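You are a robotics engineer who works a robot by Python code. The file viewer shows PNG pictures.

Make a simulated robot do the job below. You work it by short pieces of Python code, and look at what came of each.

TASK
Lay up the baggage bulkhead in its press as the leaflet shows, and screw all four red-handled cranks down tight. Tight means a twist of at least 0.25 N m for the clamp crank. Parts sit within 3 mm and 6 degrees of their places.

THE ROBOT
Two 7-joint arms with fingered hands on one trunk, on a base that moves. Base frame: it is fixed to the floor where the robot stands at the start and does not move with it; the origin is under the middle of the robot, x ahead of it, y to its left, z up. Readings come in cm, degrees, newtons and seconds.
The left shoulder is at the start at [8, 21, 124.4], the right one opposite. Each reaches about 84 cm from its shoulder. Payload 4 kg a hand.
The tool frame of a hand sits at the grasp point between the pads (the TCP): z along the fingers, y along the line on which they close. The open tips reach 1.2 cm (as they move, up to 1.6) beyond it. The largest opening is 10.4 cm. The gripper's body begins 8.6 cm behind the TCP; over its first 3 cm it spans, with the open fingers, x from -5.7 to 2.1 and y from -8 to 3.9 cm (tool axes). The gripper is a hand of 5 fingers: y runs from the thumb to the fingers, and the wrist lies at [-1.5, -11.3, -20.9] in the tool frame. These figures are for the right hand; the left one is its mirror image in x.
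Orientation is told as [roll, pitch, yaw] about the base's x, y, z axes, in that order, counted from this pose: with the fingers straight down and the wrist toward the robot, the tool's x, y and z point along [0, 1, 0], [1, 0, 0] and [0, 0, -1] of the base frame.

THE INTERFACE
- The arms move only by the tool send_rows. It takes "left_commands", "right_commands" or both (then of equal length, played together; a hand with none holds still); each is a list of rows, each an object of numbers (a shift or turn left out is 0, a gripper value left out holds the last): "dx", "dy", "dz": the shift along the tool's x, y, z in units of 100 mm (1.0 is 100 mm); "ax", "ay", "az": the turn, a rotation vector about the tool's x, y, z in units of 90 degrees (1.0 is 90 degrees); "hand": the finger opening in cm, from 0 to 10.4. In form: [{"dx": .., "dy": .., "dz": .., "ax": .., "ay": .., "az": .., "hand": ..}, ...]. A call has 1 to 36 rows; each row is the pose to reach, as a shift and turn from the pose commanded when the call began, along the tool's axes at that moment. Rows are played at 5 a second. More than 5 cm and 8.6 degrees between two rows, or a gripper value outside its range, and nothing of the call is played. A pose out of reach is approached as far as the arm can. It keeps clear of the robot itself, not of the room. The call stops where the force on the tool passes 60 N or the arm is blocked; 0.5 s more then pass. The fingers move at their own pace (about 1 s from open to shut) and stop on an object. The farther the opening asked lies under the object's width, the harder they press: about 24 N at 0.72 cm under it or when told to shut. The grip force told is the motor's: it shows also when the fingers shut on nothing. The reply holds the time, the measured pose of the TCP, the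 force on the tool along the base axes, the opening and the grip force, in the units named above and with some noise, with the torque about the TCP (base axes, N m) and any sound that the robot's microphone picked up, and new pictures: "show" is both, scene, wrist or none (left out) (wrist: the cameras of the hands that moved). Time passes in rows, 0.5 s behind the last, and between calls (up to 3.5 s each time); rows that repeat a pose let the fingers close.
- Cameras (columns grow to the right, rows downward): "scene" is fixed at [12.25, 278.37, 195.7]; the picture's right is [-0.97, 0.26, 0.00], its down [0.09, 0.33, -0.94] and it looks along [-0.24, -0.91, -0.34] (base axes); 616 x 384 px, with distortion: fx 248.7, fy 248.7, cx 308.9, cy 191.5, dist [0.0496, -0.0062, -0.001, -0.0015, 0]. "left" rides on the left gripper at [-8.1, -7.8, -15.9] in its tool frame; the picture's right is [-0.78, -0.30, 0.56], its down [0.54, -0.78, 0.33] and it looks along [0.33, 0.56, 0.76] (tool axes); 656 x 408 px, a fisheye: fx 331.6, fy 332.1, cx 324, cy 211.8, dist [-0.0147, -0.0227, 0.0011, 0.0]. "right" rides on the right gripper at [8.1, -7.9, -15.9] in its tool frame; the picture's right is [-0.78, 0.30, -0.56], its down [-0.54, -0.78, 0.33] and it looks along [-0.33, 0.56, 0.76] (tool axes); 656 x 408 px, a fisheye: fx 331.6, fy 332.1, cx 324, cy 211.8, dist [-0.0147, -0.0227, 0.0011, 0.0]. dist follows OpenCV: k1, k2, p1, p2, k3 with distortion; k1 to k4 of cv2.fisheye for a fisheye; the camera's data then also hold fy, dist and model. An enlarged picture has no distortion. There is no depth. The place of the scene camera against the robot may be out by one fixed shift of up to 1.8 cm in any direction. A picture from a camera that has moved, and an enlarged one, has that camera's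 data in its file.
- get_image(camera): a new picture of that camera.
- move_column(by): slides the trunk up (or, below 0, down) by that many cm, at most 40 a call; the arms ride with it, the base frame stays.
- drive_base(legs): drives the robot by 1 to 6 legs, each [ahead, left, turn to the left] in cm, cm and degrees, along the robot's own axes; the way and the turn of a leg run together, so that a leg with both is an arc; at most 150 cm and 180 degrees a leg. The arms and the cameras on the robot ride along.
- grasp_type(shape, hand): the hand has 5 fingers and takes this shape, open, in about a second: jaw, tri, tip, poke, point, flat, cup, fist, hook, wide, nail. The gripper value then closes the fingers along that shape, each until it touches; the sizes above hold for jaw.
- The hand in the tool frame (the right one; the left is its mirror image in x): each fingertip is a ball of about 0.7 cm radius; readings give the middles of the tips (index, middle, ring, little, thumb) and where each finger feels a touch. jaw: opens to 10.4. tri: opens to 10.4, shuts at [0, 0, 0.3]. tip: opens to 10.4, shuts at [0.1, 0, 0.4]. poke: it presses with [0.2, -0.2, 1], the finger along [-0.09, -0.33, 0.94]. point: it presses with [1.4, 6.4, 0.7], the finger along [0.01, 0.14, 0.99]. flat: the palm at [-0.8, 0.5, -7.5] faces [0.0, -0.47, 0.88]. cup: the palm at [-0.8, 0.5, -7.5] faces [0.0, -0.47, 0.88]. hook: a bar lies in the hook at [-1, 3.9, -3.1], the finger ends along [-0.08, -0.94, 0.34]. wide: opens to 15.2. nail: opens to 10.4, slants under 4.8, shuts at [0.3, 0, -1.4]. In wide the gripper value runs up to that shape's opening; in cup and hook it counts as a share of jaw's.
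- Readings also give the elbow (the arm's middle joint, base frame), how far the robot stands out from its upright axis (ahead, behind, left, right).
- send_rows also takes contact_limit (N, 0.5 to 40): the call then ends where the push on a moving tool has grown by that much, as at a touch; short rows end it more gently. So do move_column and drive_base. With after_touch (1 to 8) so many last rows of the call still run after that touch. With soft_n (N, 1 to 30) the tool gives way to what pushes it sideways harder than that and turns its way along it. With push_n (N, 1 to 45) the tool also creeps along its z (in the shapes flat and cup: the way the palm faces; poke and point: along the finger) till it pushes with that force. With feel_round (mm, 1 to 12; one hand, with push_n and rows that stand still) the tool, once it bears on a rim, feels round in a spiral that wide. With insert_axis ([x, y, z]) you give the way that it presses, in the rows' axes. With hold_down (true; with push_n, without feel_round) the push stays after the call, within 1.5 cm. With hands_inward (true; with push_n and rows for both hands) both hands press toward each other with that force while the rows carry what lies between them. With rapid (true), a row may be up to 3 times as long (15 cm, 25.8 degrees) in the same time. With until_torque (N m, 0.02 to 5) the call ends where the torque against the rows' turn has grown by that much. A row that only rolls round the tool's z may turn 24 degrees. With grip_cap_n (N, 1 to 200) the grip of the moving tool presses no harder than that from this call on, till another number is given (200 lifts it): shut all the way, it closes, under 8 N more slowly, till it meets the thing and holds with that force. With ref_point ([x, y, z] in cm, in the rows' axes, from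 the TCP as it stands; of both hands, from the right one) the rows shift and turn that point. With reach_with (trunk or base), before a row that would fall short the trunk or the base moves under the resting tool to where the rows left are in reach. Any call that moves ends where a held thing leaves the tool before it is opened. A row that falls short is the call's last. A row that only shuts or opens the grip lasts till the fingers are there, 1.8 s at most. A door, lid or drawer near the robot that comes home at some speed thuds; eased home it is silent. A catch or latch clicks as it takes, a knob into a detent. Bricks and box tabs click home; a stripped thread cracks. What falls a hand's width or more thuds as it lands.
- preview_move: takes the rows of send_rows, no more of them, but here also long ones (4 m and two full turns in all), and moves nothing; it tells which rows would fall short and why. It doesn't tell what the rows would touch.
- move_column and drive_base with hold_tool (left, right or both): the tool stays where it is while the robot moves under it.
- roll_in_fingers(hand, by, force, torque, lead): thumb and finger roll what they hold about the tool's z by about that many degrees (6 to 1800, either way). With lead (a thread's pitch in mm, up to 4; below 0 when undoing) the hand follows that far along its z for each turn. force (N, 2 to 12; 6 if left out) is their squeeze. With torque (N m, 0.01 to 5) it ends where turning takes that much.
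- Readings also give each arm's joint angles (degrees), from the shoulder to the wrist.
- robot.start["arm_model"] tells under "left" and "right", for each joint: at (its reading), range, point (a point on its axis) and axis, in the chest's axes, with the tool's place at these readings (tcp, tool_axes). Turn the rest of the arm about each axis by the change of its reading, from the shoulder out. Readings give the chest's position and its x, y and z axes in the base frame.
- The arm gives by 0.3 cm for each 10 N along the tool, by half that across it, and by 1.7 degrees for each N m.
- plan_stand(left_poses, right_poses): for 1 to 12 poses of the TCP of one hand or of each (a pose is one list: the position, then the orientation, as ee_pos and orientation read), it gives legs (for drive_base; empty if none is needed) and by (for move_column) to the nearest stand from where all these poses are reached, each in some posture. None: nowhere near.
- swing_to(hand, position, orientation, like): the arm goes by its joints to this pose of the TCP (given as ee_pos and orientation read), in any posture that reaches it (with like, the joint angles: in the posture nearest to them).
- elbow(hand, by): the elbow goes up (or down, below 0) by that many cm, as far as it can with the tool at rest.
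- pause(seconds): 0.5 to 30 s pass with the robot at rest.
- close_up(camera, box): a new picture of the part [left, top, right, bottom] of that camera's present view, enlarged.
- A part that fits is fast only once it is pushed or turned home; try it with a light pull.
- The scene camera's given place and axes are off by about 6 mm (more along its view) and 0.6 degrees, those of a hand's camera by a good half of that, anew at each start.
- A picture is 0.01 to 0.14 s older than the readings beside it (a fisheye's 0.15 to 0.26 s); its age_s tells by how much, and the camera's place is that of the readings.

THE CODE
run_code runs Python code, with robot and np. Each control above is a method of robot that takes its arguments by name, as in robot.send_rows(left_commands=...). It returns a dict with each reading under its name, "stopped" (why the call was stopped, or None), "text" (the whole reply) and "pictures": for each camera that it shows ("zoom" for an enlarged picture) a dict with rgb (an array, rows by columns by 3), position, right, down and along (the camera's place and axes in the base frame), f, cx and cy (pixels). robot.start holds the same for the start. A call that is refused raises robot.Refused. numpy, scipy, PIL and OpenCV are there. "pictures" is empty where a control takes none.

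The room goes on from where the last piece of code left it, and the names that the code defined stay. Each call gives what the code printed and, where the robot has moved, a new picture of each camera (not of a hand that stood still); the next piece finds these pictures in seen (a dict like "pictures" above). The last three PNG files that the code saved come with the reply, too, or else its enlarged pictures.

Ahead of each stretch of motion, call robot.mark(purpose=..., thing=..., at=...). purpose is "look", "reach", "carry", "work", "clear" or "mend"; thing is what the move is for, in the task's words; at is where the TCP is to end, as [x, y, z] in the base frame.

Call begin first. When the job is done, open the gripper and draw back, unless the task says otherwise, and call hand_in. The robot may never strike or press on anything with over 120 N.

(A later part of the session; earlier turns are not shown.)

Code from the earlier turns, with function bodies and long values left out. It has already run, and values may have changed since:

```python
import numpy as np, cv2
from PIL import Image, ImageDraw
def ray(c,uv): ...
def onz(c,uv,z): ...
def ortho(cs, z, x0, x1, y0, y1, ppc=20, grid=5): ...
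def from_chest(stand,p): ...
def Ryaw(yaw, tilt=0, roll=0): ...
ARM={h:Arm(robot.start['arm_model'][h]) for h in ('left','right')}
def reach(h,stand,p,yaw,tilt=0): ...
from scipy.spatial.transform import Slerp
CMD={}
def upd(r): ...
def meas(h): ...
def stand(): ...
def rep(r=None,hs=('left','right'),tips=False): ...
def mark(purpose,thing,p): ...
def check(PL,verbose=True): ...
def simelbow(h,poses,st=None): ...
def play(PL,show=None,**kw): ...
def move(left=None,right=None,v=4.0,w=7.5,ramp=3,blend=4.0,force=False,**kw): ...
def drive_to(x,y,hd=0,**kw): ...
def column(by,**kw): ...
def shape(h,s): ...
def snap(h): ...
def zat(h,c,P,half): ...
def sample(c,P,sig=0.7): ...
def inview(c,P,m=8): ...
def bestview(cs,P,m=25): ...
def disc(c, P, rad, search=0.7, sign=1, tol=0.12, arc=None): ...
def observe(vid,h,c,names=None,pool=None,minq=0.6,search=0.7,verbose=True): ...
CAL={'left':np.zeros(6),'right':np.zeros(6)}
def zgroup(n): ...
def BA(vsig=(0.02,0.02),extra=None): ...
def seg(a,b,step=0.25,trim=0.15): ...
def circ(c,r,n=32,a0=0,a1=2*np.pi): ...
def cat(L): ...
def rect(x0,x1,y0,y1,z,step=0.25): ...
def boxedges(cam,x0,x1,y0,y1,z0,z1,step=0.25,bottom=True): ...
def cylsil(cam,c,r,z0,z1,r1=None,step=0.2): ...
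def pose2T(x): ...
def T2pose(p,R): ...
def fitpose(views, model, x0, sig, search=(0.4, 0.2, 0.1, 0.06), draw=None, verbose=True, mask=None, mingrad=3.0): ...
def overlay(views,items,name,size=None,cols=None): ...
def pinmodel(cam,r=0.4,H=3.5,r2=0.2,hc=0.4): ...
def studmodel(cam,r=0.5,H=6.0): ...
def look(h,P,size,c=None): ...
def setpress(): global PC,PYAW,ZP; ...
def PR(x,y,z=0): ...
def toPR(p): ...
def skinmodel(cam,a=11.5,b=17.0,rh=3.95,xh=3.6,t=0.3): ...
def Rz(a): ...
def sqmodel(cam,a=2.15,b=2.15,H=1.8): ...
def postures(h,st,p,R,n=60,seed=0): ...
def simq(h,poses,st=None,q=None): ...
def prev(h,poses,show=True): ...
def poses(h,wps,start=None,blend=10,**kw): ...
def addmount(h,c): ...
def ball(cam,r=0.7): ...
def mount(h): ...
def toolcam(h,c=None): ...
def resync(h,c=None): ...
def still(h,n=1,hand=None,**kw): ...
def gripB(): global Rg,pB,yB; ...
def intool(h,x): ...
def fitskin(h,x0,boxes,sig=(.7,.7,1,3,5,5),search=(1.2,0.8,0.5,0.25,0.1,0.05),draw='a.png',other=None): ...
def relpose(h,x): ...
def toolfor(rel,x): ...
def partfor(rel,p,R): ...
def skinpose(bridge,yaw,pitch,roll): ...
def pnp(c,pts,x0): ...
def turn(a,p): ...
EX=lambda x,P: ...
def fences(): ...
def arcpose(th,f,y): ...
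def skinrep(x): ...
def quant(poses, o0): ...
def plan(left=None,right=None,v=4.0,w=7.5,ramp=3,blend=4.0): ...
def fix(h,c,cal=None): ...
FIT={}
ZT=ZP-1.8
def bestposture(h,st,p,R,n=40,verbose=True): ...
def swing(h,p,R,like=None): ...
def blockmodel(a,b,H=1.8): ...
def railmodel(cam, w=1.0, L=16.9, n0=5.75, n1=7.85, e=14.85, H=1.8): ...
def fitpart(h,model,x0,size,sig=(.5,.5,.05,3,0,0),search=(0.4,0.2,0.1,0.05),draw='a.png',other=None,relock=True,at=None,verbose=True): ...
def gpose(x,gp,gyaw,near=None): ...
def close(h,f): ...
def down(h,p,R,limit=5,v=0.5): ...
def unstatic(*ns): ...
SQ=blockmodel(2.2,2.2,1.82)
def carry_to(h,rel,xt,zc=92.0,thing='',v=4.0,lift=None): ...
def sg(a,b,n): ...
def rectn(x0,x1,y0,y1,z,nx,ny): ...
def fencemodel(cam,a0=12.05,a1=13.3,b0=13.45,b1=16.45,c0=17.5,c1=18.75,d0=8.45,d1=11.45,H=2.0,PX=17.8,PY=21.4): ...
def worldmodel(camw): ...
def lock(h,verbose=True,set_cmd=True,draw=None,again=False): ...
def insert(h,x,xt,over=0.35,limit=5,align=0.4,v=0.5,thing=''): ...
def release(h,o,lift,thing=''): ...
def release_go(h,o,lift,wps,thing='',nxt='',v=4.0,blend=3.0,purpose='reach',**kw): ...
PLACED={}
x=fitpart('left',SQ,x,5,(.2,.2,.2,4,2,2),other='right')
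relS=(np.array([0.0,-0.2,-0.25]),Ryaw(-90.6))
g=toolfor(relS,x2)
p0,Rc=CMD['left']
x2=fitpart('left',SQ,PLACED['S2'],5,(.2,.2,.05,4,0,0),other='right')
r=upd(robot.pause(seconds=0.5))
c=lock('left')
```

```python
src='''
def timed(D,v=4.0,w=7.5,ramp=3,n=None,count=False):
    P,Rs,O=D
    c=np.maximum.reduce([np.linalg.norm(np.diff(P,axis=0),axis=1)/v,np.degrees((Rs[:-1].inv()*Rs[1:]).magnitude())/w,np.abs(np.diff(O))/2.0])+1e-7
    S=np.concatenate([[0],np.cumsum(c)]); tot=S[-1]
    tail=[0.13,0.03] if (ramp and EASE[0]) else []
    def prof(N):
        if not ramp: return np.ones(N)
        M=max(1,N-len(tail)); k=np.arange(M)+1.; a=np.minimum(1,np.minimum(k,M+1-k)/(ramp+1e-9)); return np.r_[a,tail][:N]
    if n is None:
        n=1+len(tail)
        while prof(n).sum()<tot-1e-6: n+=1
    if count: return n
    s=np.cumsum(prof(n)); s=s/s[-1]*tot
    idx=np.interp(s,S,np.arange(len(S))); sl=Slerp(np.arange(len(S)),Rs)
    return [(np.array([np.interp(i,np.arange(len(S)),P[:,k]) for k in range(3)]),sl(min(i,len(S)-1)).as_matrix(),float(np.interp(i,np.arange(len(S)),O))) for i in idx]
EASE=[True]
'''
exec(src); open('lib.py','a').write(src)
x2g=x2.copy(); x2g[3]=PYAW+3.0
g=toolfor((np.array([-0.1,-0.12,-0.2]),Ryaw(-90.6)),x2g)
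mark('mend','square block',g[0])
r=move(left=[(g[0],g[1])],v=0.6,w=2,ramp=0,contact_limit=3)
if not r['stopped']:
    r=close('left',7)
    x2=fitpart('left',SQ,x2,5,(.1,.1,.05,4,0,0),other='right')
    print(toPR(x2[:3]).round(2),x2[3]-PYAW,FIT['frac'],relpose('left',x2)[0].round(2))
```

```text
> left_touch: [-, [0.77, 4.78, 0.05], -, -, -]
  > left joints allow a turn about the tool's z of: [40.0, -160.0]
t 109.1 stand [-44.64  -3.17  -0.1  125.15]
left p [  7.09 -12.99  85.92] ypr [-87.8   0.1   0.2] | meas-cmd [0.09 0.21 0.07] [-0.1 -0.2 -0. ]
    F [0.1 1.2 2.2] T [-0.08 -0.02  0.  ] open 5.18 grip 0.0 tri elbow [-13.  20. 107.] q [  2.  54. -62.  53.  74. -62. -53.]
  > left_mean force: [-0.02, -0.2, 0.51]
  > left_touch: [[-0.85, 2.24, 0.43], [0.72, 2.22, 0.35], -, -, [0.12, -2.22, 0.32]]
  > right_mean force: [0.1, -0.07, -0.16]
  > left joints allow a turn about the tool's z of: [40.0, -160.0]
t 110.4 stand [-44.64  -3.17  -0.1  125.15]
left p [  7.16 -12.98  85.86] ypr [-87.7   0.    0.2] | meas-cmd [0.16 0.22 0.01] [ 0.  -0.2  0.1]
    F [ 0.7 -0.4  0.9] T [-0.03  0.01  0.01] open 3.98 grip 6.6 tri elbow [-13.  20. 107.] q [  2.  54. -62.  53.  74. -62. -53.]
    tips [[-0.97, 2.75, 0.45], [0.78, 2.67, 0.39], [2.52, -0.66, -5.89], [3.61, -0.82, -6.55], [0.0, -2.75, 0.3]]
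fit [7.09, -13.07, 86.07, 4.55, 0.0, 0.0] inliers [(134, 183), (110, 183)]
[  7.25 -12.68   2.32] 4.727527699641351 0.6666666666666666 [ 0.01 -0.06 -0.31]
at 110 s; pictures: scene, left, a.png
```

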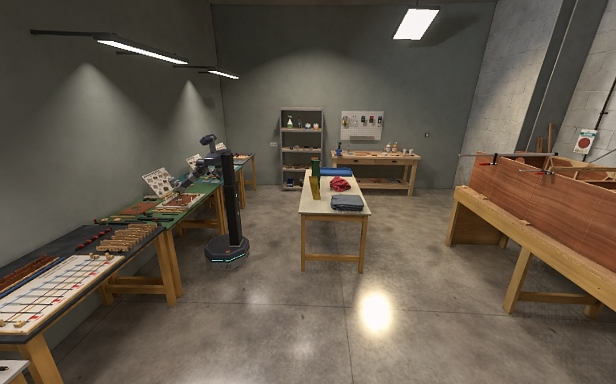

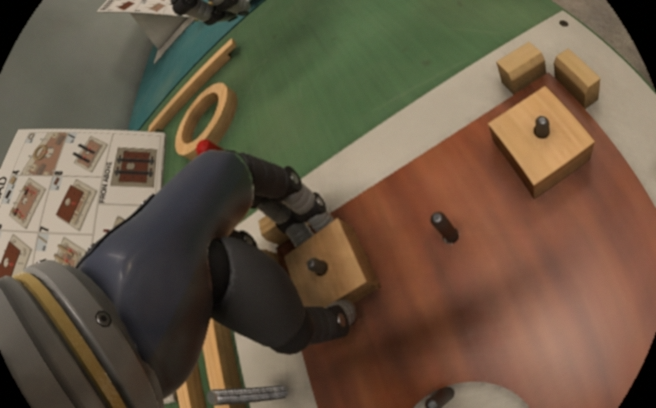

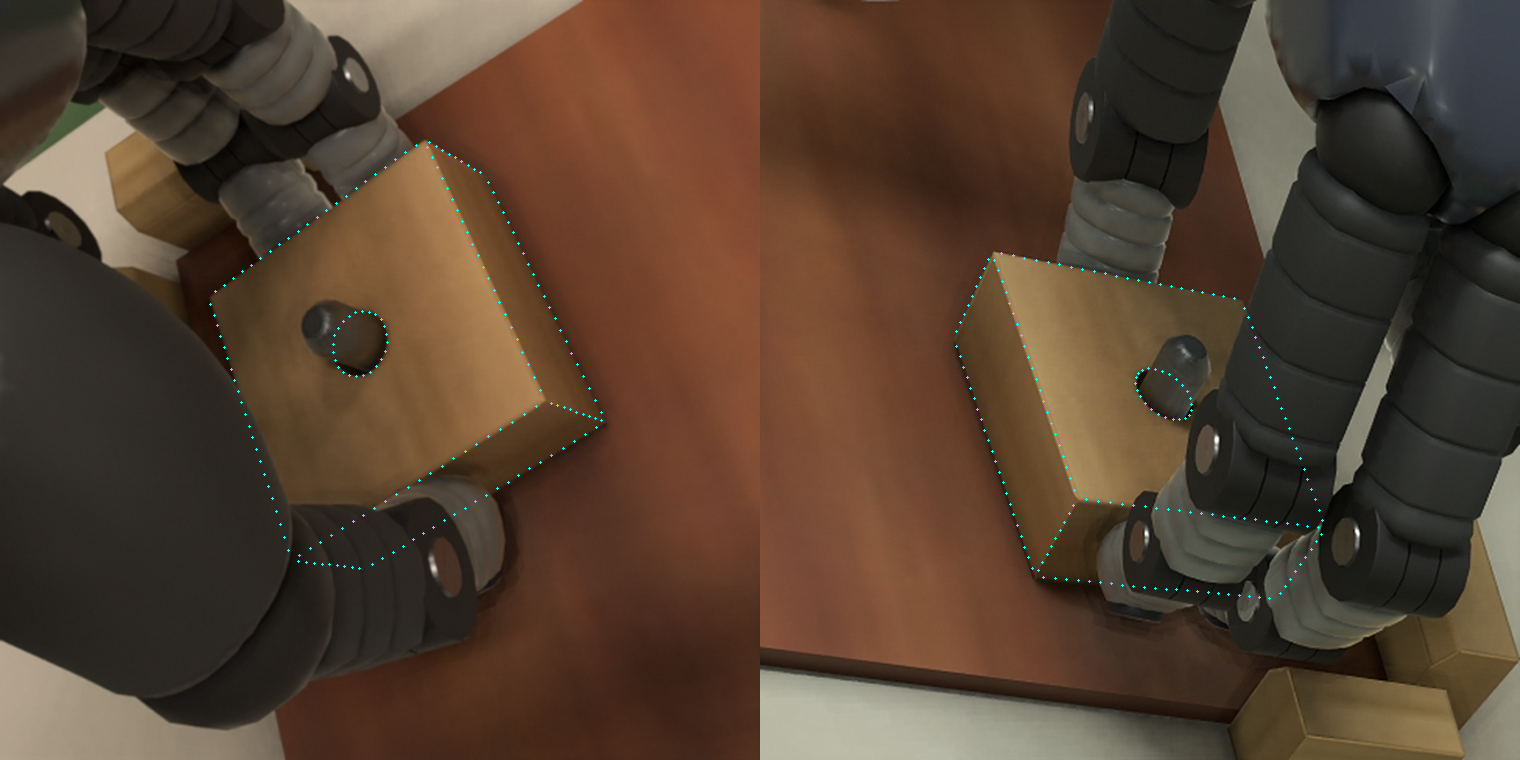

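```python
rel=relpose('left',x2); xs=x2.copy(); xs[3]=PYAW-0.1; xs[2]+=0.03
g=toolfor(rel,xs); xm=x2.copy(); xm[3]=(x2[3]+xs[3])/2; gm=toolfor(rel,xm)
mark('mend','square block',g[0])
r=play({'left':[(gm[0],gm[1],0.0),(g[0],g[1],0.0),(g[0],g[1],3.9),(g[0]+[0,0.03,0.05],g[1],4.3),(g[0]+[0,0.08,0.3],g[1],4.85)]}); rep(r,('left',),True)
x2=fitpart('left',SQ,xs,5,(.1,.1,.05,4,0,0),other='right')
print(toPR(x2[:3]).round(2),x2[3]-PYAW,FIT['frac'],relpose('left',x2)[0].round(2))
```

```text
> left joints allow a turn about the tool's z of: [30.0, -170.0]
t 111.9 stand [-44.64  -3.17  -0.1  125.15]
left p [  7.15 -12.84  86.1 ] ypr [-92.6  -0.    0.1] | meas-cmd [0.05 0.21 0.01] [-0.1  0.1  0.1]
    F [-0.  -0.9  0.9] T [-0.    0.01  0.06] open 4.55 grip 0.0 tri elbow [-12.  20. 107.] q [  1.  56. -61.  50.  77. -65. -58.]
    tips [[-0.92, 3.11, 0.4], [0.71, 2.99, 0.4], [2.51, -0.71, -6.37], [3.73, -0.72, -6.88], [0.1, -3.19, 0.33]]
fit [7.06, -13.09, 86.04, 0.13, 0.0, 0.0] inliers [(138, 183), (109, 183)]
[  7.22 -12.69   2.29] 0.2997684087323149 0.674863387978142 [-0.02 -0.01  0.09]
at 112 s; pictures: scene, left, a.png
```

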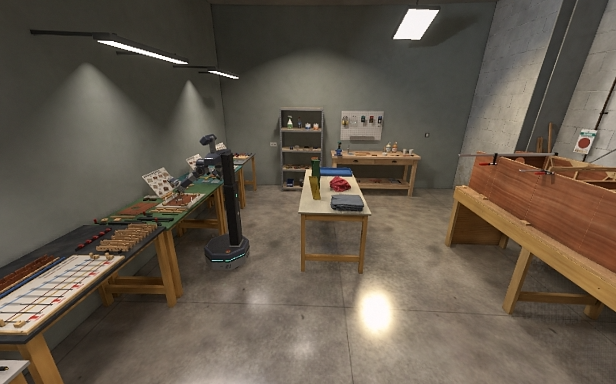

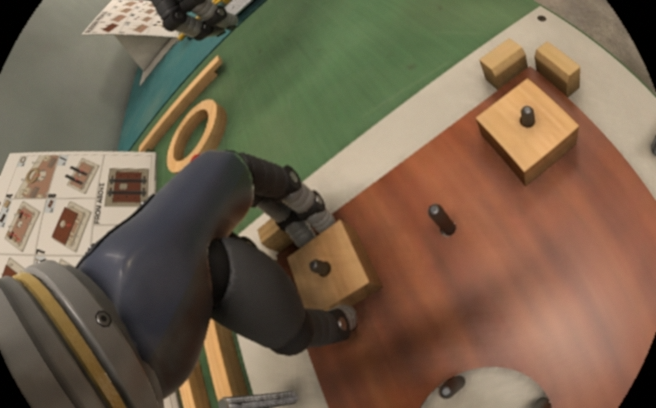

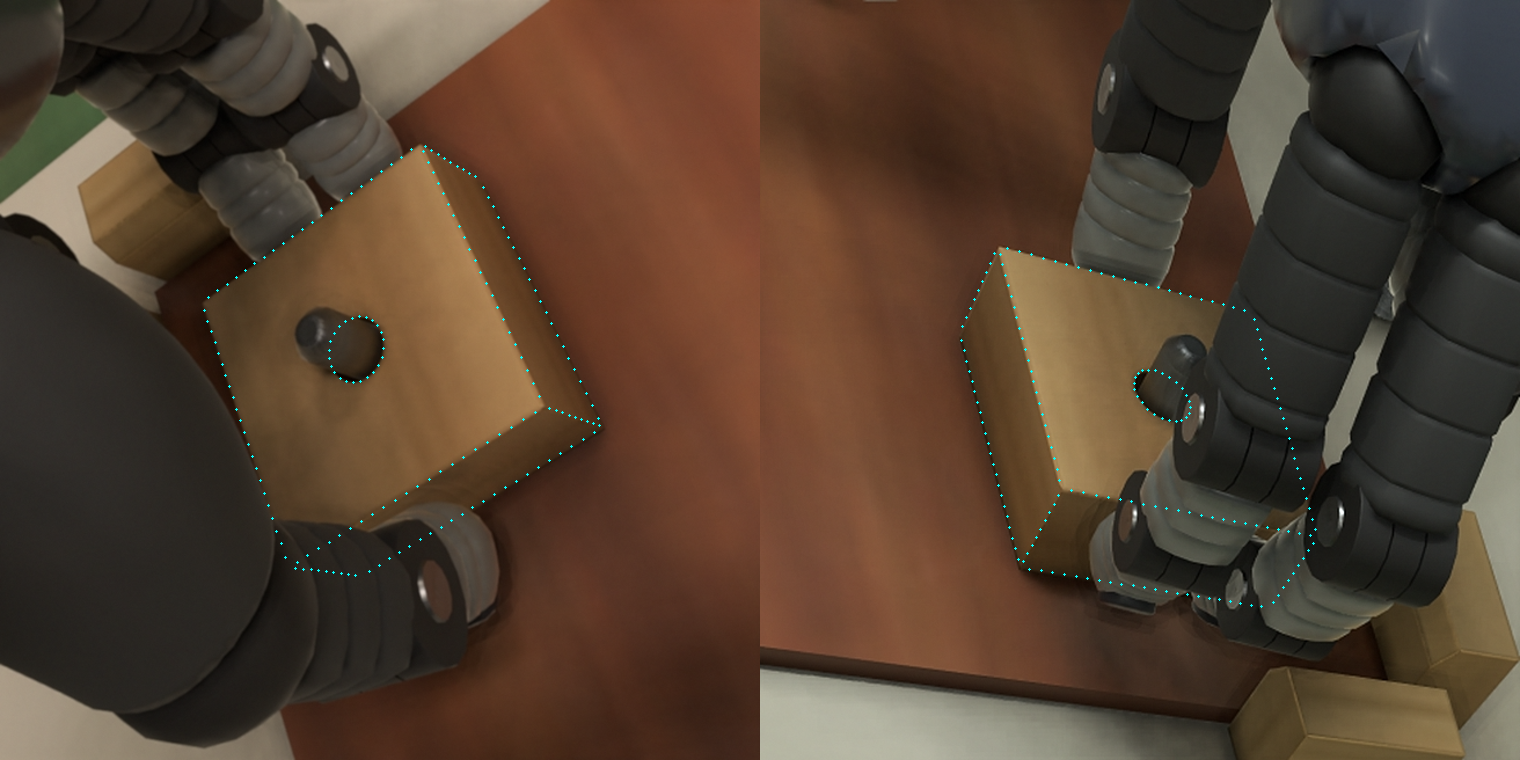

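```python
PLACED['S2']=x2.copy()
for st in [(-24,18,0,125),(-24,18,0,122),(-26,18,0,122),(-24,22,0,122)]:
    print(st)
    for h,nm,p,yaw in [('left','S3',(34.65,51.65,83.6),7),('left','S4',(45.65,52.7,83.6),27),('left','pinFL',PR(7.25,12.75,2),-90),('left','pinNL',PR(-7.25,12.75,2),-90),('left','pinNL',PR(-7.25,12.75,9),-90),
                   ('right','D1',(34.15,-0.9,83.6),-3),('right','D2',(42.15,-1.0,83.6),0),('right','pML',PR(0,11.4,2),90),('right','pMR',PR(0,-11.4,2),90),('right','pMR',PR(0,-11.4,2),0),('right','pML',PR(0,11.4,2),0)]:
        m,q=reach(h,st,np.array(p),yaw); e=from_chest(st,ARM[h].fk(q,True)[2][3]); print('  ',h,nm,yaw,'margin',m,'elbow',e.round(),np.degrees(q).round())
print(np.degrees(ARM['left'].rng).round().tolist(),np.degrees(ARM['right'].rng).round().tolist())
```

```text
(-24, 18, 0, 125)
   left S3 7 margin 51 elbow [-4. 41. 98.] [ 13.  27.   8.  72.   5. -64. -15.]
   left S4 27 margin 34 elbow [  6.  42. 104.] [  9.  50.   5.  36. -15. -51.  19.]
   left pinFL -90 margin 28 elbow [-15.  39.  95.] [-23.   6. -10. 103.  32. -87. -53.]
   left pinNL -90 margin 26 elbow [-21.  48.  97.] [-60. -16.   3. 121.  21. -74. -33.]
   left pinNL -90 margin 17 elbow [-19.  44.  95.] [-55.  -7.  -1. 130.  20. -91. -28.]
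   right D1 -3 margin 51 elbow [ -5. -12.  99.] [ 32.  30. -51.  79.   9. -64.  23.]
   right D2 0 margin 54 elbow [  2. -12. 103.] [ 21.  45. -46.  56.  19. -55.  19.]
   right pML 90 margin 4 elbow [  6. -24. 125.] [  42.   87. -143.  122.   37.  -14.   20.]
   right pMR 90 margin 18 elbow [-29. -22. 105.] [-61. -48.  73. 107.  82. -93. -94.]
   right pMR 0 margin 17 elbow [-25.  13. 101.] [ 60. -34.   4. 130.  35. -80. -64.]
   right pML 0 margin 7 elbow [  3. -17. 107.] [  32.   49. -140.  128.   -4. -103.  115.]
(-24, 18, 0, 122)
   left S3 7 margin 46 elbow [-3. 42. 95.] [ 13.  29.   8.  76.   5. -69. -14.]
   left S4 27 margin 39 elbow [  6.  42. 102.] [  9.  51.   5.  41. -15. -56.  18.]
   left pinFL -90 margin 22 elbow [-14.  37.  92.] [-36.   9.   5. 106.  30. -93. -51.]
   left pinNL -90 margin 22 elbow [-21.  46.  93.] [-57. -13.   1. 125.  20. -81. -31.]
   left pinNL -90 margin 14 elbow [-17.  41.  92.] [-53.  -1.  -3. 133.  20. -99. -25.]
   right D1 -3 margin 46 elbow [ -4. -12.  96.] [ 32.  32. -51.  82.  11. -69.  24.]
   right D2 0 margin 55 elbow [  3. -12. 100.] [ 22.  46. -46.  60.  20. -60.  19.]
   right pML 90 margin 7 elbow [  5. -24. 125.] [  41.   93. -140.  127.   43.  -14.   19.]
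   right pMR 90 margin 16 elbow [-29. -23. 103.] [-62. -50.  77. 111.  86. -96. -90.]
   right pMR 0 margin 12 elbow [-25.  12.  98.] [ 58. -32.   5. 135.  35. -85. -59.]
   right pML 0 margin 7 elbow [  2. -17. 103.] [  35.   47. -136.  133.   -5. -108.  107.]
(-26, 18, 0, 122)
   left S3 7 margin 48 elbow [-4. 42. 96.] [ 12.  33.   7.  71.   4. -67. -13.]
   left S4 27 margin 30 elbow [  5.  43. 104.] [ 10.  56.   3.  32. -14. -53.  20.]
   left pinFL -90 margin 23 elbow [-13.  38.  92.] [-18.  12. -14. 102.  34. -92. -50.]
   left pinNL -90 margin 24 elbow [-22.  45.  93.] [-57. -10.   4. 123.  23. -83. -34.]
   left pinNL -90 margin 14 elbow [-19.  40.  92.] [ -52.    1.    1.  131.   23. -101.  -28.]
   right D1 -3 margin 48 elbow [ -4. -12.  97.] [ 29.  36. -50.  77.  13. -67.  24.]
   right D2 0 margin 51 elbow [  2. -11. 102.] [ 19.  50. -45.  53.  22. -57.  18.]
   right pML 90 margin 7 elbow [  4. -22. 127.] [  38.   96. -140.  123.   51.   -9.   14.]
   right pMR 90 margin -3 elbow [-24. -17.  96.] [ 107.   30.  -82.  106.   71. -115.  -91.]
   right pMR 0 margin 13 elbow [-26.  11.  97.] [ 59. -29.  -1. 134.  30. -85. -56.]
   right pML 0 margin 11 elbow [ -2. -19. 102.] [  41.   46. -134.  132.   -5. -104.  100.]
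(-24, 22, 0, 122)
   left S3 7 margin 46 elbow [-4. 45. 94.] [  8.  27.   6.  79.   2. -69.  -8.]
   left S4 27 margin 42 elbow [  5.  45. 101.] [  5.  49.   5.  44. -17. -58.  23.]
   left pinFL -90 margin 25 elbow [-12.  40.  92.] [-36.  13.  -2. 101.  29. -90. -45.]
   left pinNL -90 margin 27 elbow [-18.  47.  92.] [-54.  -5.  -7. 120.  16. -82. -26.]
   left pinNL -90 margin 17 elbow [-15.  42.  92.] [-54.   6.  -9. 127.  17. -98. -20.]
   right D1 -3 margin 47 elbow [-5. -9. 96.] [ 37.  32. -49.  82.  14. -68.  17.]
   right D2 0 margin 56 elbow [  2.  -9. 100.] [ 26.  46. -45.  59.  23. -59.  13.]
   right pML 90 margin 12 elbow [ -3. -26. 121.] [  62.   86. -135.  127.   77.  -24.  -31.]
   right pMR 90 margin 14 elbow [-28. -19. 104.] [-64. -52.  82. 105.  88. -98. -96.]
   right pMR 0 margin 17 elbow [-23.  12.  95.] [ 58. -21.  11. 130.  38. -92. -60.]
   right pML 0 margin 1 elbow [  4. -16. 108.] [  39.   58. -146.  137.   -4. -102.  117.]
[[-107.0, 107.0], [-66.0, 124.0], [-147.0, 147.0], [2.0, 147.0], [-164.0, 164.0], [-115.0, 115.0], [-172.0, 172.0]] [[-107.0, 107.0], [-66.0, 124.0], [-147.0, 147.0], [2.0, 147.0], [-164.0, 164.0], [-115.0, 115.0], [-172.0, 172.0]]
at 112 s; pictures: none, as the robot has not moved
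```

```python
T=[('left','S3',(34.65,51.65,83.6),7),('left','pinFL',PR(7.25,12.75,2),-90),('left','pinNL',PR(-7.25,12.75,9),-90),('left','R1',(-1.5,25,83.6),-90),('left','railN',PR(-10.5,0,2),0),('left','railF',PR(10.5,5,2),0),
   ('right','D1',(34.15,-0.9,83.6),-3),('right','pML',PR(0,11.4,8),90),('right','pMR',PR(0,-11.4,8),90),('right','pMR',PR(0,-11.4,8),0),('right','pML',PR(0,11.4,8),0),('right','ring',(16,-42,83.6),0),('right','ringP',PR(0,-3,8),45),('right','C1',(21,-11,83.6),0)]
for st in [(-34,12,0,125),(-33,8,0,125),(-36,16,0,125),(-31,10,0,128)]:
    print(st)
    for h,nm,p,yaw in T:
        m,q=reach(h,st,np.array(p),yaw); e=from_chest(st,ARM[h].fk(q,True)[2][3]); print('  ',h,nm,yaw,'margin',m,'elbow',e.round(),np.degrees(q).round())
```

```text
(-34, 12, 0, 125)
   left S3 7 margin 30 elbow [ -4.  40. 105.] [ 19.  53.   7.  32.   6. -49. -21.]
   left pinFL -90 margin 23 elbow [-18.  33.  96.] [ -4.  19. -15.  88.  40. -92. -65.]
   left pinNL -90 margin 10 elbow [-27.  33.  95.] [ -50.    1.   25.  123.   34. -105.  -51.]
   left R1 -90 margin 9 elbow [-28.  33.  95.] [ -36.   -1.   43.  105.   39. -106.  -86.]
   left railN 0 margin 13 elbow [-24.  29.  95.] [ -72.   12.  -13.   96.  -35. -102.   75.]
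   left railF 0 margin 33 elbow [-19.  28.  96.] [-36.  21. -14.  86. -23. -82.  49.]
   right D1 -3 margin 45 elbow [ -5. -14. 105.] [ 10.  50. -47.  47.  15. -54.  32.]
   right pML 90 margin 37 elbow [-12. -26. 104.] [ 45.  46. -90. 110.  67. -72. -32.]
   right pMR 90 margin 21 elbow [-26. -33. 107.] [ 86.  54. -91. 105.  90. -87. -72.]
   right pMR 0 margin 13 elbow [-33.   2.  98.] [ 62. -22. -37. 134.   5. -84. -30.]
   right pML 0 margin 16 elbow [-24. -12.  95.] [ 16.   7. -71. 120. -24. -99.  48.]
   right ring 0 margin 44 elbow [-19. -25. 101.] [ 63.  39. -29.  58.  43. -65. -44.]
   right ringP 45 margin 16 elbow [-31.  -6.  96.] [ 44.  -8. -32. 128.  27. -99. -49.]
   right C1 0 margin 51 elbow [-19. -18.  97.] [ 43.  24. -51.  85.  13. -64.  10.]
(-33, 8, 0, 125)
   left S3 7 margin 27 elbow [ -3.  38. 106.] [ 23.  55.   9.  29.   9. -49. -27.]
   left pinFL -90 margin 18 elbow [-19.  29.  96.] [ -1.  16. -10.  92.  39. -97. -70.]
   left pinNL -90 margin 9 elbow [-28.  32.  95.] [ -65.   -5.   48.  127.   41. -106.  -54.]
   left R1 -90 margin 5 elbow [-28.  30.  95.] [ -52.   -3.   66.  105.   41. -110.  -92.]
   left railN 0 margin 13 elbow [-24.  29.  95.] [ -67.    5.  -17.  105.  -36. -102.   75.]
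   left railF 0 margin 33 elbow [-20.  27.  95.] [-32.  14. -14.  94. -23. -82.  44.]
   right D1 -3 margin 46 elbow [ -3. -17. 105.] [  6.  49. -48.  48.  13. -56.  38.]
   right pML 90 margin 39 elbow [ -9. -27. 103.] [ 36.  44. -87. 108.  62. -72. -26.]
   right pMR 90 margin 22 elbow [-25. -36. 106.] [ 85.  50. -93. 111.  85. -86. -65.]
   right pMR 0 margin 10 elbow [-35.   0. 100.] [ 56. -30. -40. 137.  -4. -78. -26.]
   right pML 0 margin 11 elbow [-19. -14.  96.] [  -4.   14.  -61.  115.  -22. -104.   58.]
   right ring 0 margin 43 elbow [-20. -27.  99.] [ 64.  33. -30.  69.  38. -68. -39.]
   right ringP 45 margin 17 elbow [-18. -40. 115.] [  72.   68. -119.  130.   39.  -50.   27.]
   right C1 0 margin 50 elbow [-18. -21.  97.] [ 40.  22. -54.  88.   8. -65.  17.]
(-36, 16, 0, 125)
   left S3 7 margin 27 elbow [ -5.  43. 106.] [ 15.  55.   6.  29.   4. -47. -14.]
   left pinFL -90 margin 28 elbow [-17.  36.  97.] [ -6.  25. -19.  81.  41. -87. -61.]
   left pinNL -90 margin 13 elbow [-26.  35.  95.] [ -42.    8.   12.  116.   31. -102.  -47.]
   left R1 -90 margin 14 elbow [-29.  37.  95.] [ -21.    3.   20.  102.   37. -101.  -81.]
   left railN 0 margin 16 elbow [-25.  29.  96.] [-73.  20. -10.  87. -34. -99.  74.]
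   left railF 0 margin 34 elbow [-18.  29.  98.] [-40.  29. -14.  75. -22. -81.  52.]
   right D1 -3 margin 39 elbow [ -6. -11. 106.] [ 12.  52. -44.  41.  19. -50.  24.]
   right pML 90 margin 40 elbow [-15. -25. 107.] [ 52.  52. -92. 107.  76. -69. -39.]
   right pMR 90 margin 22 elbow [-28. -30. 109.] [ 85.  57. -88.  97.  94. -88. -78.]
   right pMR 0 margin 18 elbow [-32.   1.  96.] [ 63. -10. -33. 129.  13. -88. -29.]
   right pML 0 margin 21 elbow [-28.  -9.  95.] [ 55.   6. -99. 123. -20. -94.  39.]
   right ring 0 margin 40 elbow [-18. -24. 104.] [ 60.  49. -28.  42.  48. -61. -50.]
   right ringP 45 margin 13 elbow [-30.  -4.  95.] [  58.   -0.  -38.  122.   34. -102.  -52.]
   right C1 0 margin 53 elbow [-20. -15.  98.] [ 44.  28. -48.  79.  18. -62.   4.]
(-31, 10, 0, 128)
   left S3 7 margin 34 elbow [ -4.  38. 106.] [ 21.  47.   9.  36.   9. -49. -26.]
   left pinFL -90 margin 23 elbow [-19.  31.  98.] [-10.  11.  -3.  92.  36. -92. -72.]
   left pinNL -90 margin 21 elbow [-28.  39.  99.] [-67. -14.  38. 126.  40. -92. -49.]
   left R1 -90 margin 31 elbow [-29.  44. 101.] [-72. -26.  63. 105.  59. -84. -78.]
   left railN 0 margin 15 elbow [-22.  30.  98.] [ -68.    6.  -21.   97.  -35. -100.   82.]
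   left railF 0 margin 36 elbow [-19.  29.  98.] [-34.  13. -17.  90. -25. -79.  51.]
   right D1 -3 margin 49 elbow [ -4. -16. 106.] [ 10.  44. -49.  51.  10. -53.  37.]
   right pML 90 margin 36 elbow [ -5. -30. 113.] [  42.   58. -107.  111.   67.  -52.  -20.]
   right pMR 90 margin 14 elbow [-26. -35. 110.] [  93.   52. -102.  110.   86.  -80.  -72.]
   right pMR 0 margin 12 elbow [-35.   4. 105.] [ 54. -36. -27. 135.   6. -71. -37.]
   right pML 0 margin 18 elbow [-21. -15.  98.] [  40.    7. -104.  117.  -27.  -97.   58.]
   right ring 0 margin 41 elbow [-18. -24. 101.] [ 66.  31. -28.  64.  40. -65. -47.]
   right ringP 45 margin 18 elbow [-34.  -7. 100.] [ 21. -19. -13. 129.  26. -88. -51.]
   right C1 0 margin 54 elbow [-20. -17.  99.] [ 47.  15. -54.  88.   7. -61.   9.]
at 112 s; pictures: none, as the robot has not moved
```

```python
p0,Rc=CMD['left']
mark('clear','square block',p0+[0,0,3])
st=stand(); D=np.array([-25-st[0],18-st[1],0])
Lw=[(p0+[0,0,6.5],Rc,4.85),(np.array([12,8,93.5]),Ryaw(-50),5.4),(np.array([40.5,50,92.5])-D,Ryaw(22),5.4)]
pr,Rr=CMD['right']
Rw=[(pr+[0.5,0,0],Ryaw(45),5.25),(np.array([29,1.5,93.0])-D,Ryaw(0),4.2)]
PL=plan(Lw,Rw,v=4.0,blend=3.0); print(len(PL['left']),check(PL))
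print(np.array([np.r_[a[0],b[0]] for a,b in zip(PL['left'],PL['right'])]).round(1))
print(simq('left',PL['left'])[::3].round()); print(simq('right',PL['right'])[::3].round())
```

```text
21 True
[[  7.  -13.1  87.4   2.  -36.1  94. ]
 [  7.1 -13.1  90.    2.2 -36.1  94. ]
 [  7.6 -10.8  92.7   2.6 -35.5  93.9]
 [  8.4  -7.3  92.9   3.  -34.6  93.9]
 [  9.3  -3.7  93.    3.5 -33.6  93.8]
 [ 10.1  -0.1  93.2   3.9 -32.6  93.8]
 [ 11.    3.5  93.3   4.4 -31.5  93.7]
 [ 11.8   6.9  93.4   4.8 -30.4  93.6]
 [ 12.7   9.5  93.4   5.3 -29.4  93.6]
 [ 13.6  11.7  93.3   5.7 -28.3  93.5]
 [ 14.5  13.8  93.2   6.2 -27.3  93.4]
 [ 15.4  15.9  93.1   6.6 -26.2  93.4]
 [ 16.3  18.   93.    7.1 -25.1  93.3]
 [ 17.1  20.1  92.9   7.5 -24.1  93.3]
 [ 18.   22.2  92.8   7.9 -23.   93.2]
 [ 18.9  24.3  92.7   8.4 -22.   93.1]
 [ 19.8  26.4  92.6   8.8 -20.9  93.1]
 [ 20.4  27.8  92.5   9.1 -20.2  93. ]
 [ 20.7  28.5  92.5   9.3 -19.8  93. ]
 [ 20.8  28.8  92.5   9.3 -19.7  93. ]
 [ 20.9  28.8  92.5   9.4 -19.7  93. ]]
[[-12.  20. 108.  48.   0.  -0.  57. -61.  50.  77. -66. -57.]
 [-13.  25. 108.  45.   0.  13.  57. -61.  66.  72. -70. -42.]
 [-17.  31. 106.  45.   0.  29.  52. -62.  77.  63. -70. -28.]
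 [-20.  33. 105.  47.   0.  38.  50. -61.  80.  52. -68. -13.]
 [-21.  34. 105.  47.   0.  40.  50. -59.  78.  40. -68.   5.]
 [-20.  33. 106.  47.   0.  39.  51. -56.  72.  28. -68.  23.]
 [-19.  33. 106.  46.   0.  37.  54. -54.  65.  21. -69.  35.]]
[[-31. -42. 101.  23.   0.  67.  40. -49.  88.  64. -92. -53.]
 [-31. -40. 101.  26.   0.  65.  38. -50.  92.  58. -89. -43.]
 [-31. -39. 100.  30.   0.  62.  35. -52.  96.  50. -85. -31.]
 [-30. -38.  99.  33.   0.  57.  32. -53.  99.  40. -82. -16.]
 [-29. -37.  99.  35.   0.  50.  32. -55. 100.  30. -80.  -1.]
 [-27. -35.  99.  35.   0.  42.  32. -55.  99.  20. -80.  14.]
 [-25. -35. 100.  33.   0.  36.  34. -55.  97.  14. -82.  25.]]
at 112 s; pictures: scene
```

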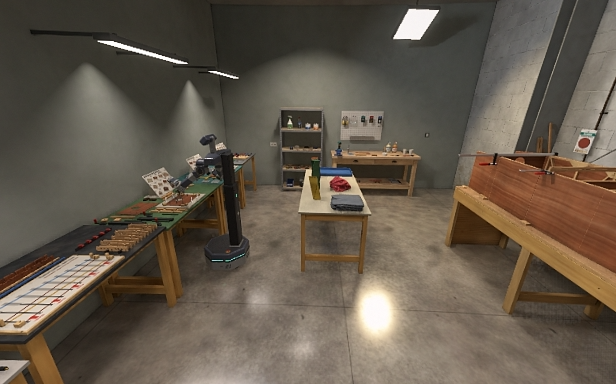

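```python
mark('reach','square block',[40.5,50,92.5])
r=play(PL); rep(r)
if not r['stopped']:
    r=drive_to(-25,18,0)
    for h in ('left','right'):
        c=lock(h); Image.fromarray(c['rgb']).resize((1312,816)).save(h+'.png')
```

```text
> left joints allow a turn about the tool's z of: [80.0, -80.0]
  > right joints allow a turn about the tool's z of: [70.0, -190.0]
t 117.3 stand [-44.64  -3.17  -0.1  125.16]
left p [20.97 28.89 92.29] ypr [22.1 -0.2 -0.2] | meas-cmd [ 0.11  0.07 -0.21] [-0.3  0.1  0.1]
    F [-0.7  1.  -0.9] T [ 0.   -0.01 -0.01] open 5.33 grip 0.1 tri elbow [-19.  33. 107.] q [ 37.  54. -54.  65.  21. -69.  35.]
right p [  9.59 -19.59  93.07] ypr [-0.  -0.  -0.1] | meas-cmd [0.23 0.08 0.07] [-0.1  0.  -0. ]
    F [0.5 0.1 0.2] T [ 0.03 -0.01 -0.03] open 4.14 grip 0.1 tri elbow [-25. -35.  99.] q [ 34.  34. -54.  98.  13. -82.  26.]
t 119.8 stand [-25.13  18.01   0.   125.06]
left p [40.57 50.27 92.22] ypr [22.1 -0.3 -0.3] | meas-cmd [0. 0. 0.] [0. 0. 0.]
    F [ 0.4  0.1 -0.4] T [0.02 0.02 0.03] open 5.33 grip 0.1 tri elbow [  1.  54. 106.] q [ 37.  54. -54.  65.  21. -69.  35.]
right p [29.29  1.89 92.96] ypr [ 0.1 -0.1 -0.1] | meas-cmd [0. 0. 0.] [0. 0. 0.]
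    F [-0.5  1.2  0.4] T [-0.01  0.02 -0.03] open 4.14 grip 0.2 tri elbow [ -5. -14. 100.] q [ 34.  34. -54.  97.  13. -82.  26.]
lock left [(20, 20), (20, 20), (20, 20), (15, 16)] err [-0.12 -0.02 -0.01  0.03  0.16 -0.13]
   actual-cmd [-0.24 -0.08  0.07] [0.02 0.04 0.01]
lock right [(24, 27), (17, 20), (20, 20), (18, 20), (13, 13)] err [-0.01 -0.05  0.16  0.16  0.3  -0.02]
   actual-cmd [-0.33 -0.25  0.08] [ 0.1  -0.05 -0.02]
at 120 s; pictures: scene, right, left, left.png, right.png
```

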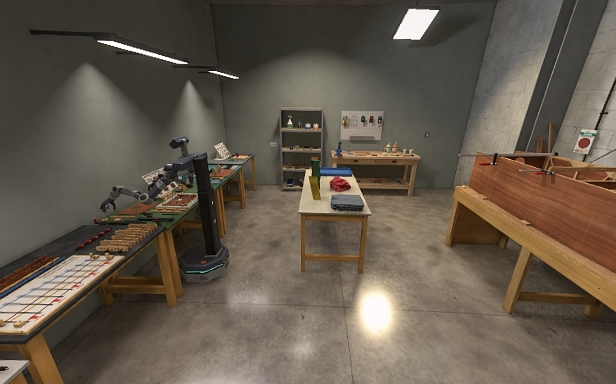

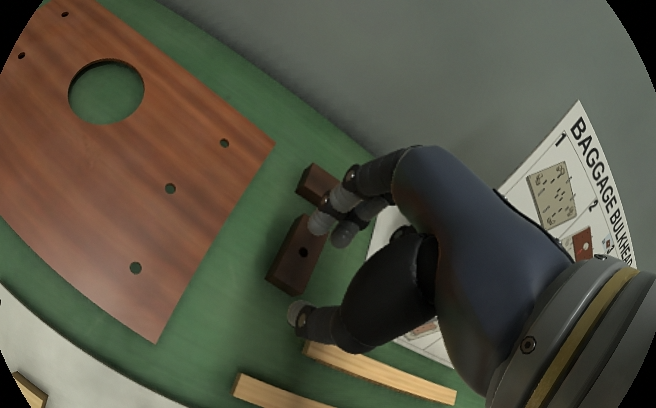

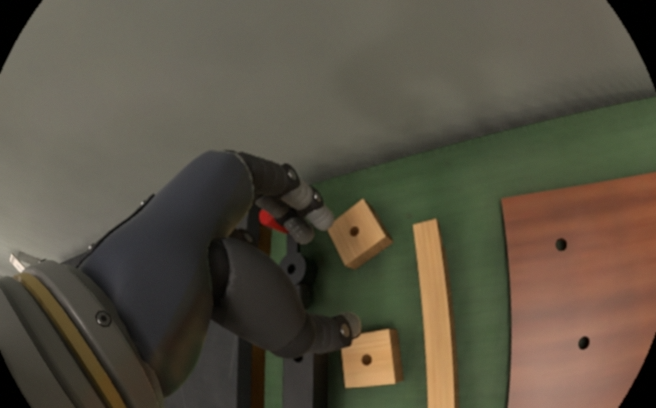

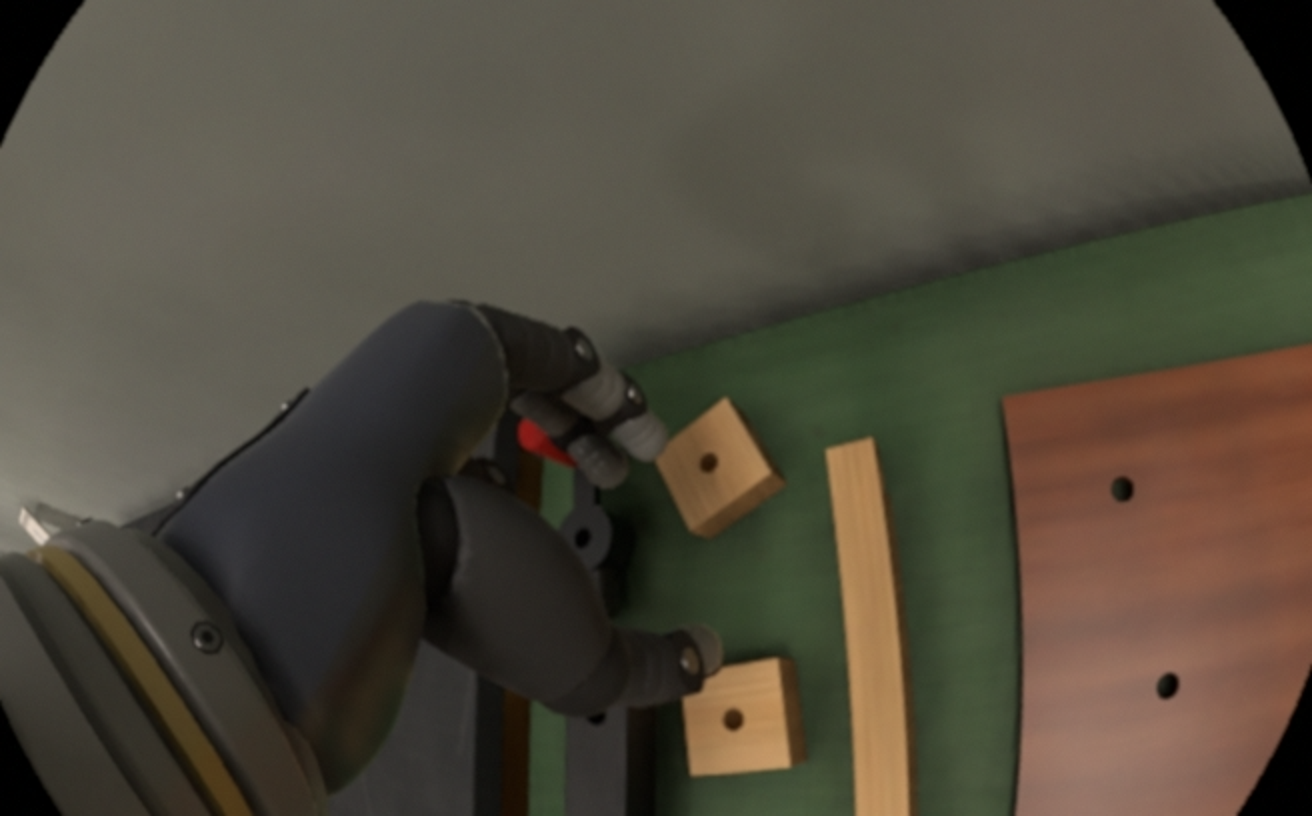

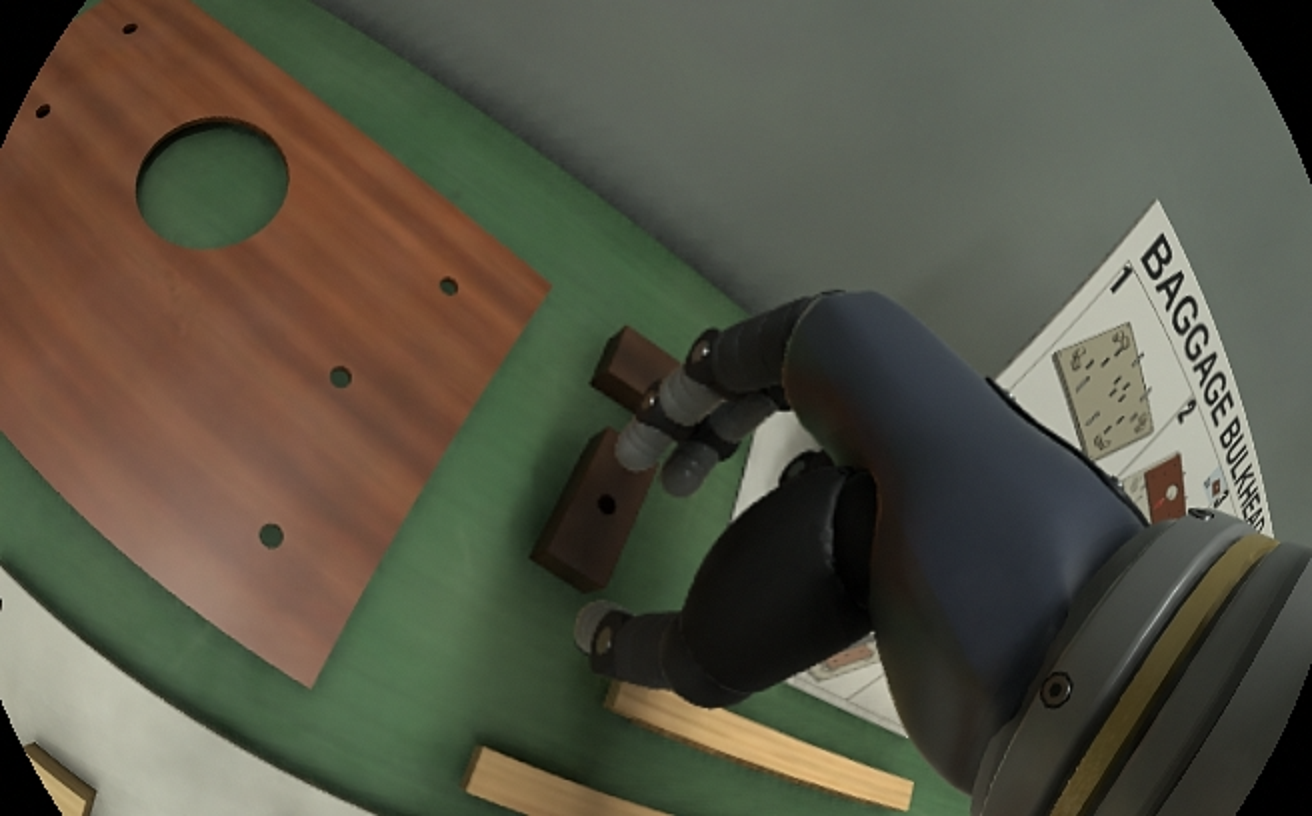

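```python
cl=fix('left',snap('left')); cr=fix('right',snap('right'))
for uv in [(660,355),(900,295),(1200,215)]: print('table/wall',onz(cl,np.array(uv)/2,ZT).round(2))
for uv in [(400,55),(600,195),(745,305)]: print('table/wall r',onz(cr,np.array(uv)/2,ZT).round(2))
print('leaflet base',onz(cr,(755/2,420/2),ZT).round(1),onz(cr,(735/2,510/2),ZT).round(1),onz(cr,(790/2,682/2),ZT).round(1),onz(cr,(900/2,735/2),ZT).round(1))
d=ray(cr,(1157/2,200/2)); print('top corner ray',[ (cr['position']+d*t).round(1).tolist() for t in (15,20,25,30,35)])
d=ray(cr,(1000/2,372/2)); print('edge ray',[ (cr['position']+d*t).round(1).tolist() for t in (15,20,25,30,35)])
x4=fitpart('left',SQ,[45.6,52.65,83.85,27,0,0],5,(.4,.4,.05,4,0,0),relock=False,draw='a.png')
x3=fitpart('left',SQ,[34.6,51.6,83.85,7,0,0],5,(.4,.4,.05,4,0,0),relock=False,draw=None)
ortho(cl,83.85,30,53,42,66,ppc=35).save('b.png'); ortho(cr,83.85,25,52,-14,10,ppc=35).save('c.png')
```

```text
table/wall [52.95 56.42 81.95]
table/wall [52.49 43.37 81.95]
table/wall [52.78 27.52 81.95]
table/wall r [52.76 22.09 81.95]
table/wall r [52.74  6.32 81.95]
table/wall r [53.06 -5.69 81.95]
leaflet base [45.3 -8.7 82. ] [39. -9. 82.] [ 31.3 -16.   82. ] [ 31.2 -27.5  82. ]
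top corner ray [[33.1, 0.7, 108.5], [37.1, -2.3, 108.4], [41.1, -5.2, 108.4], [45.1, -8.2, 108.3], [49.2, -11.2, 108.3]]
edge ray [[31.3, -0.0, 103.5], [34.7, -3.2, 101.8], [38.1, -6.5, 100.1], [41.6, -9.7, 98.3], [45.0, -12.9, 96.6]]
fit [45.62, 52.65, 83.78, 26.84, 0.0, 0.0] inliers [(162, 183)]
fit [34.57, 51.62, 83.81, 6.88, 0.0, 0.0] inliers [(138, 152)]
at 120 s; pictures: a.png, b.png, c.png
```

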